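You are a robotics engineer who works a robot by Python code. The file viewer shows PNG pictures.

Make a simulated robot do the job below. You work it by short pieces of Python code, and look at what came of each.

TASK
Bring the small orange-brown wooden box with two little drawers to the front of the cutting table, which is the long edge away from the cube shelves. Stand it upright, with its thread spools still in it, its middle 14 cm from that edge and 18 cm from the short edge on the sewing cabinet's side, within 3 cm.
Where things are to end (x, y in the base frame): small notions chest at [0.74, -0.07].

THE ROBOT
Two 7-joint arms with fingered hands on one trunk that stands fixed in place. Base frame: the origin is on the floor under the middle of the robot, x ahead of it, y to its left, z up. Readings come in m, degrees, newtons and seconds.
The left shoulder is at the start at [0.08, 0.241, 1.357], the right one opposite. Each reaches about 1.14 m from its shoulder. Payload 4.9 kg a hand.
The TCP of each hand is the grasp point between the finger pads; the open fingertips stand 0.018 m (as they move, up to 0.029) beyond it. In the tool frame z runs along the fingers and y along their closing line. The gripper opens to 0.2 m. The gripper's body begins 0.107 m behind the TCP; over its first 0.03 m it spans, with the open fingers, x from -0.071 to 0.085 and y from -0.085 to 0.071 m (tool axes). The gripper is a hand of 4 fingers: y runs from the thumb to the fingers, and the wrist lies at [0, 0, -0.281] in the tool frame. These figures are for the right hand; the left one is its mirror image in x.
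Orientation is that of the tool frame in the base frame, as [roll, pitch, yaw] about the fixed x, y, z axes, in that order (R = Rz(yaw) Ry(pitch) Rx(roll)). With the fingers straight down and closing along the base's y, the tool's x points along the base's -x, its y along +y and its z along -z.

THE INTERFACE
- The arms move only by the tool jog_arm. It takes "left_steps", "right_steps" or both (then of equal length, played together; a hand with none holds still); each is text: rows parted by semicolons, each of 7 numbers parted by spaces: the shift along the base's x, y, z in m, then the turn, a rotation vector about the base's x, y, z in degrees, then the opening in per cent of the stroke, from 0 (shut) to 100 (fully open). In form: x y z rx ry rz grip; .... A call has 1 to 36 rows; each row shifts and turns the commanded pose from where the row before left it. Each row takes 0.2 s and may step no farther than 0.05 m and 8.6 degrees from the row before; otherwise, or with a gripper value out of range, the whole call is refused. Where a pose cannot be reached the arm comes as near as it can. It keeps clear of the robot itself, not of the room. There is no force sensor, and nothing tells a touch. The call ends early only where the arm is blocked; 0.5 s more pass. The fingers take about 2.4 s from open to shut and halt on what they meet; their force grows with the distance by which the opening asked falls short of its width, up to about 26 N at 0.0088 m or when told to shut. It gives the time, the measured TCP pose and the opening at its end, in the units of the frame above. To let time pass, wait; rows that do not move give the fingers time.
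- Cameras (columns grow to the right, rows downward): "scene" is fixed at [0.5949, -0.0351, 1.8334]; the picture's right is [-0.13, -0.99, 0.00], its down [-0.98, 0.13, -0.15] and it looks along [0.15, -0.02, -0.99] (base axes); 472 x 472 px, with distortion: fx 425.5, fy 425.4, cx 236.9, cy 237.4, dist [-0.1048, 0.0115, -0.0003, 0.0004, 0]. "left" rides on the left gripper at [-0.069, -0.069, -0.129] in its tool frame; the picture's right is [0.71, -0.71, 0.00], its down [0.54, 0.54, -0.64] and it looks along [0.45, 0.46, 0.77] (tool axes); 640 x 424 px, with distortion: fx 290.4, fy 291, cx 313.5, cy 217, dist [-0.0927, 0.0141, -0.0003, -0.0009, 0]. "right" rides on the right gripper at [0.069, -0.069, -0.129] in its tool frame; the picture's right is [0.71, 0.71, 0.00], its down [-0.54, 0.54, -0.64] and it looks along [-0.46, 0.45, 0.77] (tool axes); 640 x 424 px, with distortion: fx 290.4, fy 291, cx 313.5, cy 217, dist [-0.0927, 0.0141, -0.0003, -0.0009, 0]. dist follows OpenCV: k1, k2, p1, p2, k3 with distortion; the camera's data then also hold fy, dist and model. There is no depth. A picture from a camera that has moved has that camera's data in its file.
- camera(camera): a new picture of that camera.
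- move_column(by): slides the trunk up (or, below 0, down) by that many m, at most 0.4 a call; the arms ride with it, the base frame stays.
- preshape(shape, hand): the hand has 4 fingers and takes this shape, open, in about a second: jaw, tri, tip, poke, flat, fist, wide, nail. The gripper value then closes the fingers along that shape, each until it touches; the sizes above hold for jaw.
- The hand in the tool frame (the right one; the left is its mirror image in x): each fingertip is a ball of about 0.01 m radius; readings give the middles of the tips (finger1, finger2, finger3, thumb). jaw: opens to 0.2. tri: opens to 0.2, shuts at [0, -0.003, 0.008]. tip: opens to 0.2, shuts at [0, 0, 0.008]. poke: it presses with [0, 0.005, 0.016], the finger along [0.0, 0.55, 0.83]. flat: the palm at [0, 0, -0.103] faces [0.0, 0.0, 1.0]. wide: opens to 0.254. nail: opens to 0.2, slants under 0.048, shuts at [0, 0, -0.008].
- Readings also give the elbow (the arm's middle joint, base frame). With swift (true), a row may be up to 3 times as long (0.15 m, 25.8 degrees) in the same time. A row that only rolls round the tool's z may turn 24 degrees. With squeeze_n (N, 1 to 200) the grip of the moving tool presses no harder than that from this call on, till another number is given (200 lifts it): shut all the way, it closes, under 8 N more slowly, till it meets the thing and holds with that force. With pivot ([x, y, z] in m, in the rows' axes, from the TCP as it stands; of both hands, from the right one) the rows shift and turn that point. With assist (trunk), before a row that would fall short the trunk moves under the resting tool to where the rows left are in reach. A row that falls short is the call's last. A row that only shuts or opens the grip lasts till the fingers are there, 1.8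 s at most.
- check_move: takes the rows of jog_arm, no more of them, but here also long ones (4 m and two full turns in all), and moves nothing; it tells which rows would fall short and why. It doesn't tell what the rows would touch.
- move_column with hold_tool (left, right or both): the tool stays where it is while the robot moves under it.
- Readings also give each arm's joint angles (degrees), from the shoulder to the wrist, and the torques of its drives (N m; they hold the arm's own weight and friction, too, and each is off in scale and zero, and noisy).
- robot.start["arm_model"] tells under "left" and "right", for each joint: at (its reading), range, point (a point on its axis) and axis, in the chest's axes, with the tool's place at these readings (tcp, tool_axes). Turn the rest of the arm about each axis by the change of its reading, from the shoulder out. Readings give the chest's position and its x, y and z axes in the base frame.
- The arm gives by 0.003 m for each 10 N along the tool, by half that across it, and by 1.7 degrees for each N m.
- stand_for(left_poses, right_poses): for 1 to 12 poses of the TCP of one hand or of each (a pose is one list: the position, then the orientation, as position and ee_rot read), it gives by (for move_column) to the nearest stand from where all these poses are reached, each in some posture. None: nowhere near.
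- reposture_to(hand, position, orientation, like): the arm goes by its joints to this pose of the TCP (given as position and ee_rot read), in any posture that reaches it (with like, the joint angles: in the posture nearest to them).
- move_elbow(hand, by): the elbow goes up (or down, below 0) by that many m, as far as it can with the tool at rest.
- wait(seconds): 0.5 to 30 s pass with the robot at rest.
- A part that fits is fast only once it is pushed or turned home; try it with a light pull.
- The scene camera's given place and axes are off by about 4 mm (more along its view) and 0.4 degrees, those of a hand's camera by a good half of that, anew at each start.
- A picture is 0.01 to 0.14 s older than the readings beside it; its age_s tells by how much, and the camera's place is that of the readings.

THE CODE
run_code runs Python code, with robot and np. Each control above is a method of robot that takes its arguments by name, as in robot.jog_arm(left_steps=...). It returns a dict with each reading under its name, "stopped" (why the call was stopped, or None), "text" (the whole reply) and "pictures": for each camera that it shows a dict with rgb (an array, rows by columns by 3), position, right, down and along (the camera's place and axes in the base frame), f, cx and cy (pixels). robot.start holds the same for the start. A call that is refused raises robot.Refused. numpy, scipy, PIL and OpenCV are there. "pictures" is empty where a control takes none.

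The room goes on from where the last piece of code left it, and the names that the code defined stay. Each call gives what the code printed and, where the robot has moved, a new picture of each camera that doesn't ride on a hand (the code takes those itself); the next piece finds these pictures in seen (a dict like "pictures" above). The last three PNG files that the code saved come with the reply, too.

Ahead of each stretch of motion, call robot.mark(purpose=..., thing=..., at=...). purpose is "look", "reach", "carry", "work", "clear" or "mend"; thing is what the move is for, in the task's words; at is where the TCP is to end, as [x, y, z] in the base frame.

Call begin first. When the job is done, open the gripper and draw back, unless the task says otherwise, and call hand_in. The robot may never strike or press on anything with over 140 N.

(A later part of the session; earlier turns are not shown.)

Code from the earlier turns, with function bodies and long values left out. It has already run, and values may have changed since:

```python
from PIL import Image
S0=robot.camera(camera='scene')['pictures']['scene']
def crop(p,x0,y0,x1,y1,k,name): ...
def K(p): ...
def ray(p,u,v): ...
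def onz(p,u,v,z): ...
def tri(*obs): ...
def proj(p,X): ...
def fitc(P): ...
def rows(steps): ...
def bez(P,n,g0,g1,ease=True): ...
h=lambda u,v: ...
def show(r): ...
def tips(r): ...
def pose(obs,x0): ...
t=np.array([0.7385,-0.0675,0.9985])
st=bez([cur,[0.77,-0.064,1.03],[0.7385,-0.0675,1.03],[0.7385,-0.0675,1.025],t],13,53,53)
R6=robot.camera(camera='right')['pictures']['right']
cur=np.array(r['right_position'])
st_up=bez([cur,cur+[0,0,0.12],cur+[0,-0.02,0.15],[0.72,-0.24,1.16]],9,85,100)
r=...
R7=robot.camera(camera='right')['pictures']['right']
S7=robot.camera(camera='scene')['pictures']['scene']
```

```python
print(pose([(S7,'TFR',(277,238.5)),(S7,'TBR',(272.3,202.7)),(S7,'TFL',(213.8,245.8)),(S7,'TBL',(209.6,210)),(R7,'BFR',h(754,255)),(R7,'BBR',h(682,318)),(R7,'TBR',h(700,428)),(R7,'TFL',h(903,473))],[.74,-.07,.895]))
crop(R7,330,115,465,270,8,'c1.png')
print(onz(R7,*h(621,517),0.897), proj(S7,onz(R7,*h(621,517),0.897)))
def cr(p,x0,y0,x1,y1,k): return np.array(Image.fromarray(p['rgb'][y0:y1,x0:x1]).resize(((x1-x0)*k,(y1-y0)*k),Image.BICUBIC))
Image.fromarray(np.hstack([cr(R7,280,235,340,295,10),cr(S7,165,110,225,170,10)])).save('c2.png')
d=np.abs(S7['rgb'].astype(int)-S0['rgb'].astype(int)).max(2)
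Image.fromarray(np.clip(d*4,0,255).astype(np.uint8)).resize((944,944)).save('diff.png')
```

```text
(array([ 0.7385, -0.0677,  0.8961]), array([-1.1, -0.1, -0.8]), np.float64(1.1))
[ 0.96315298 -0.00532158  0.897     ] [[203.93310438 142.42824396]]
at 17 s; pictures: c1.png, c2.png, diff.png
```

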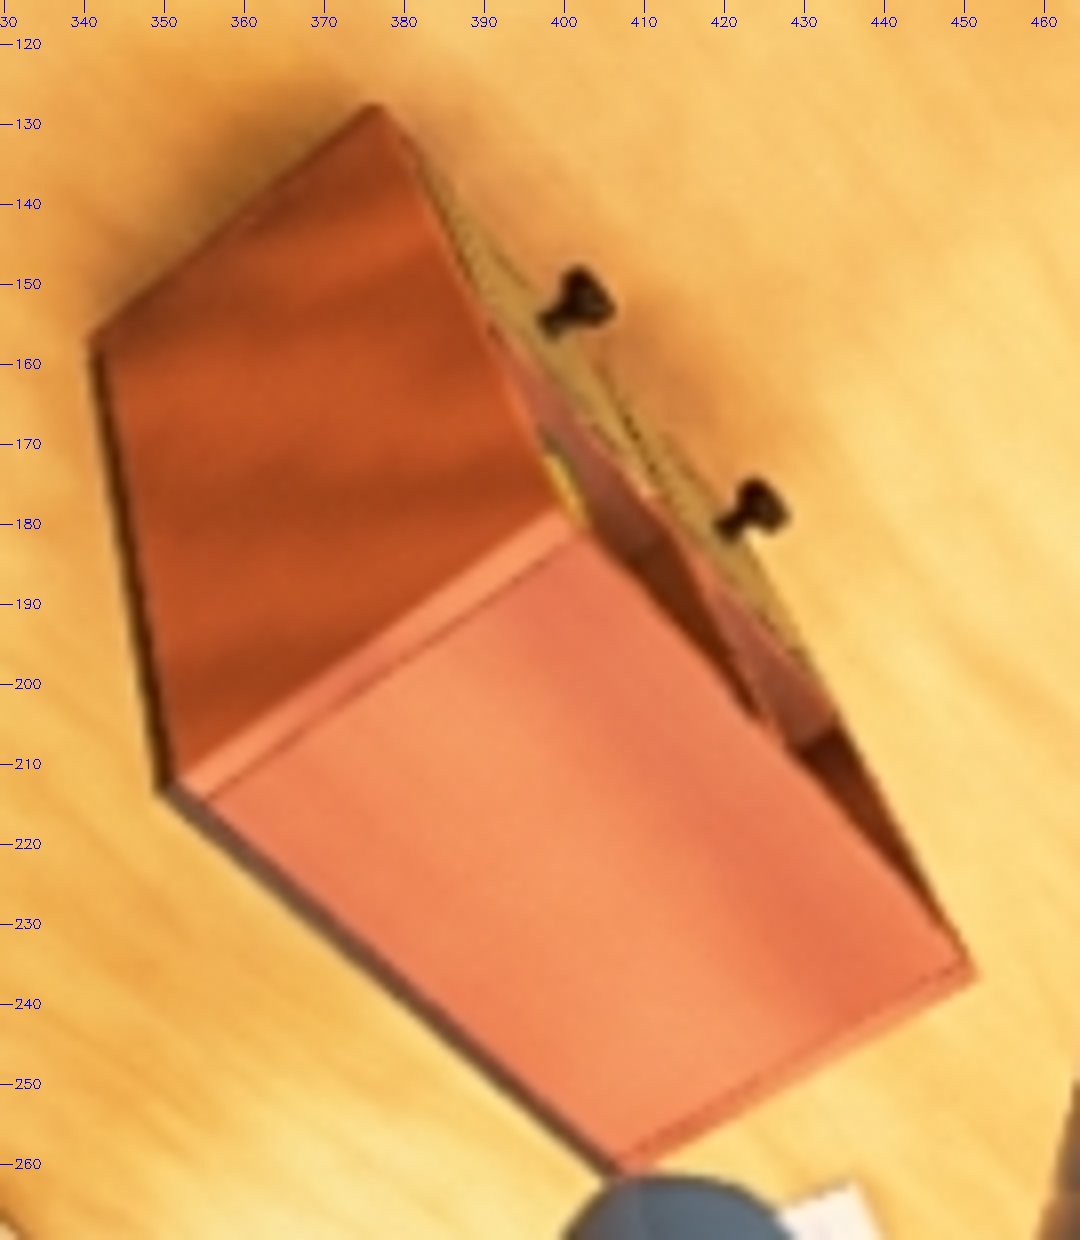

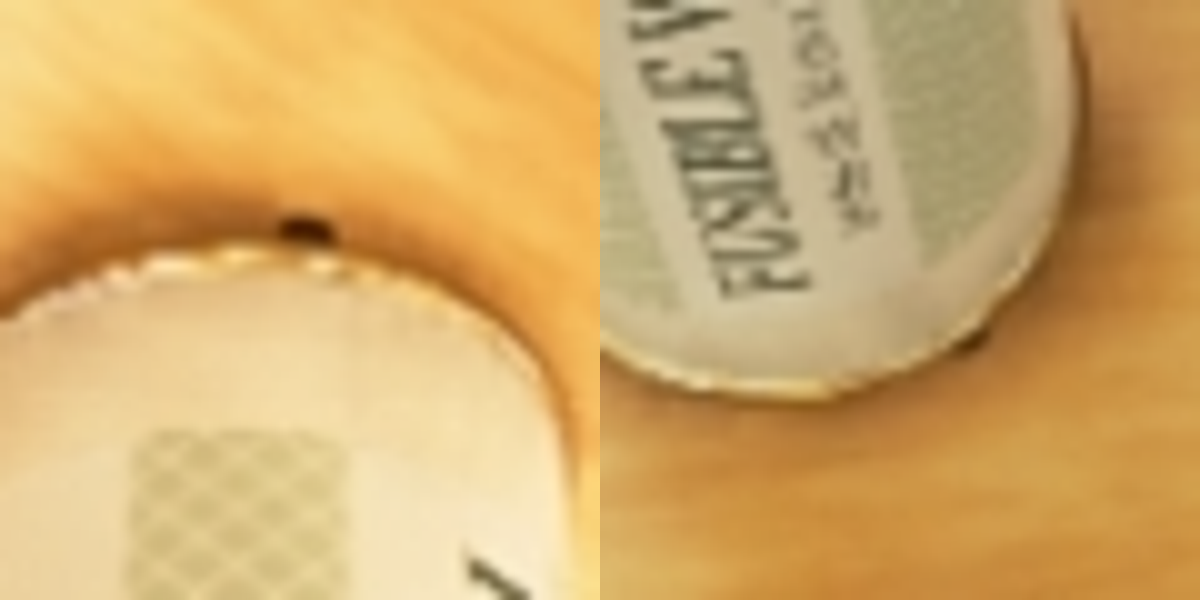

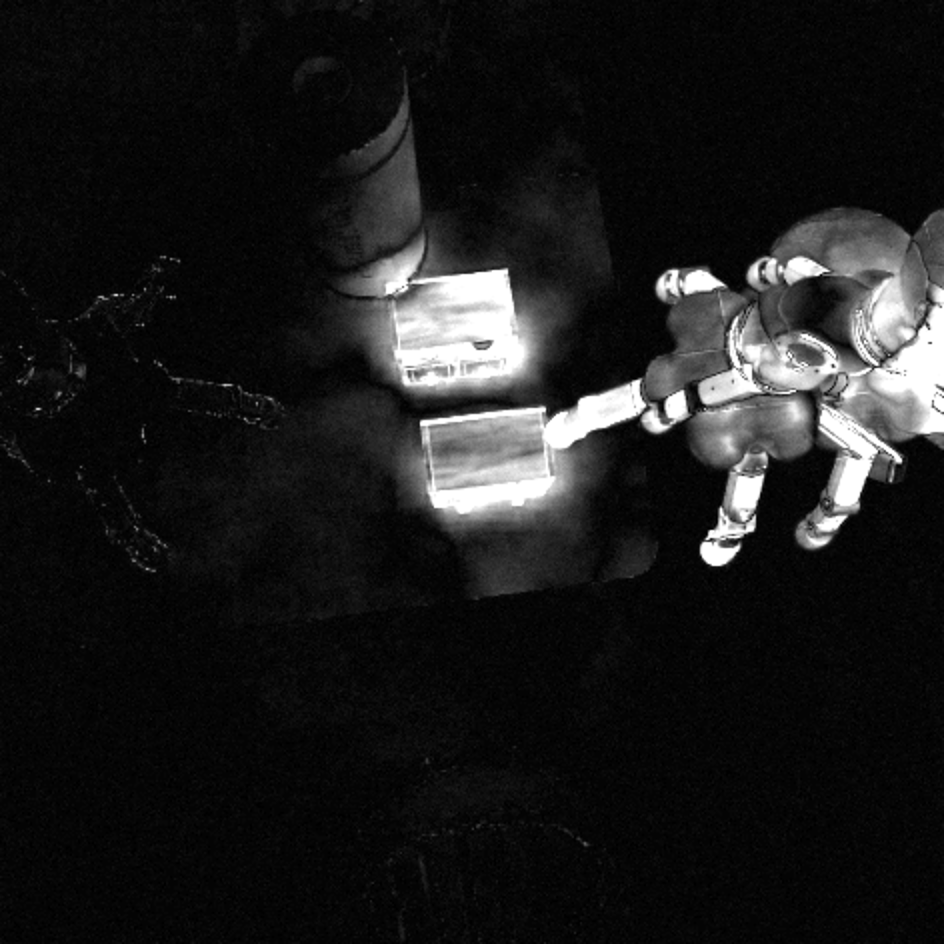

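Request:
hand_in()

```text
Handed in.
```

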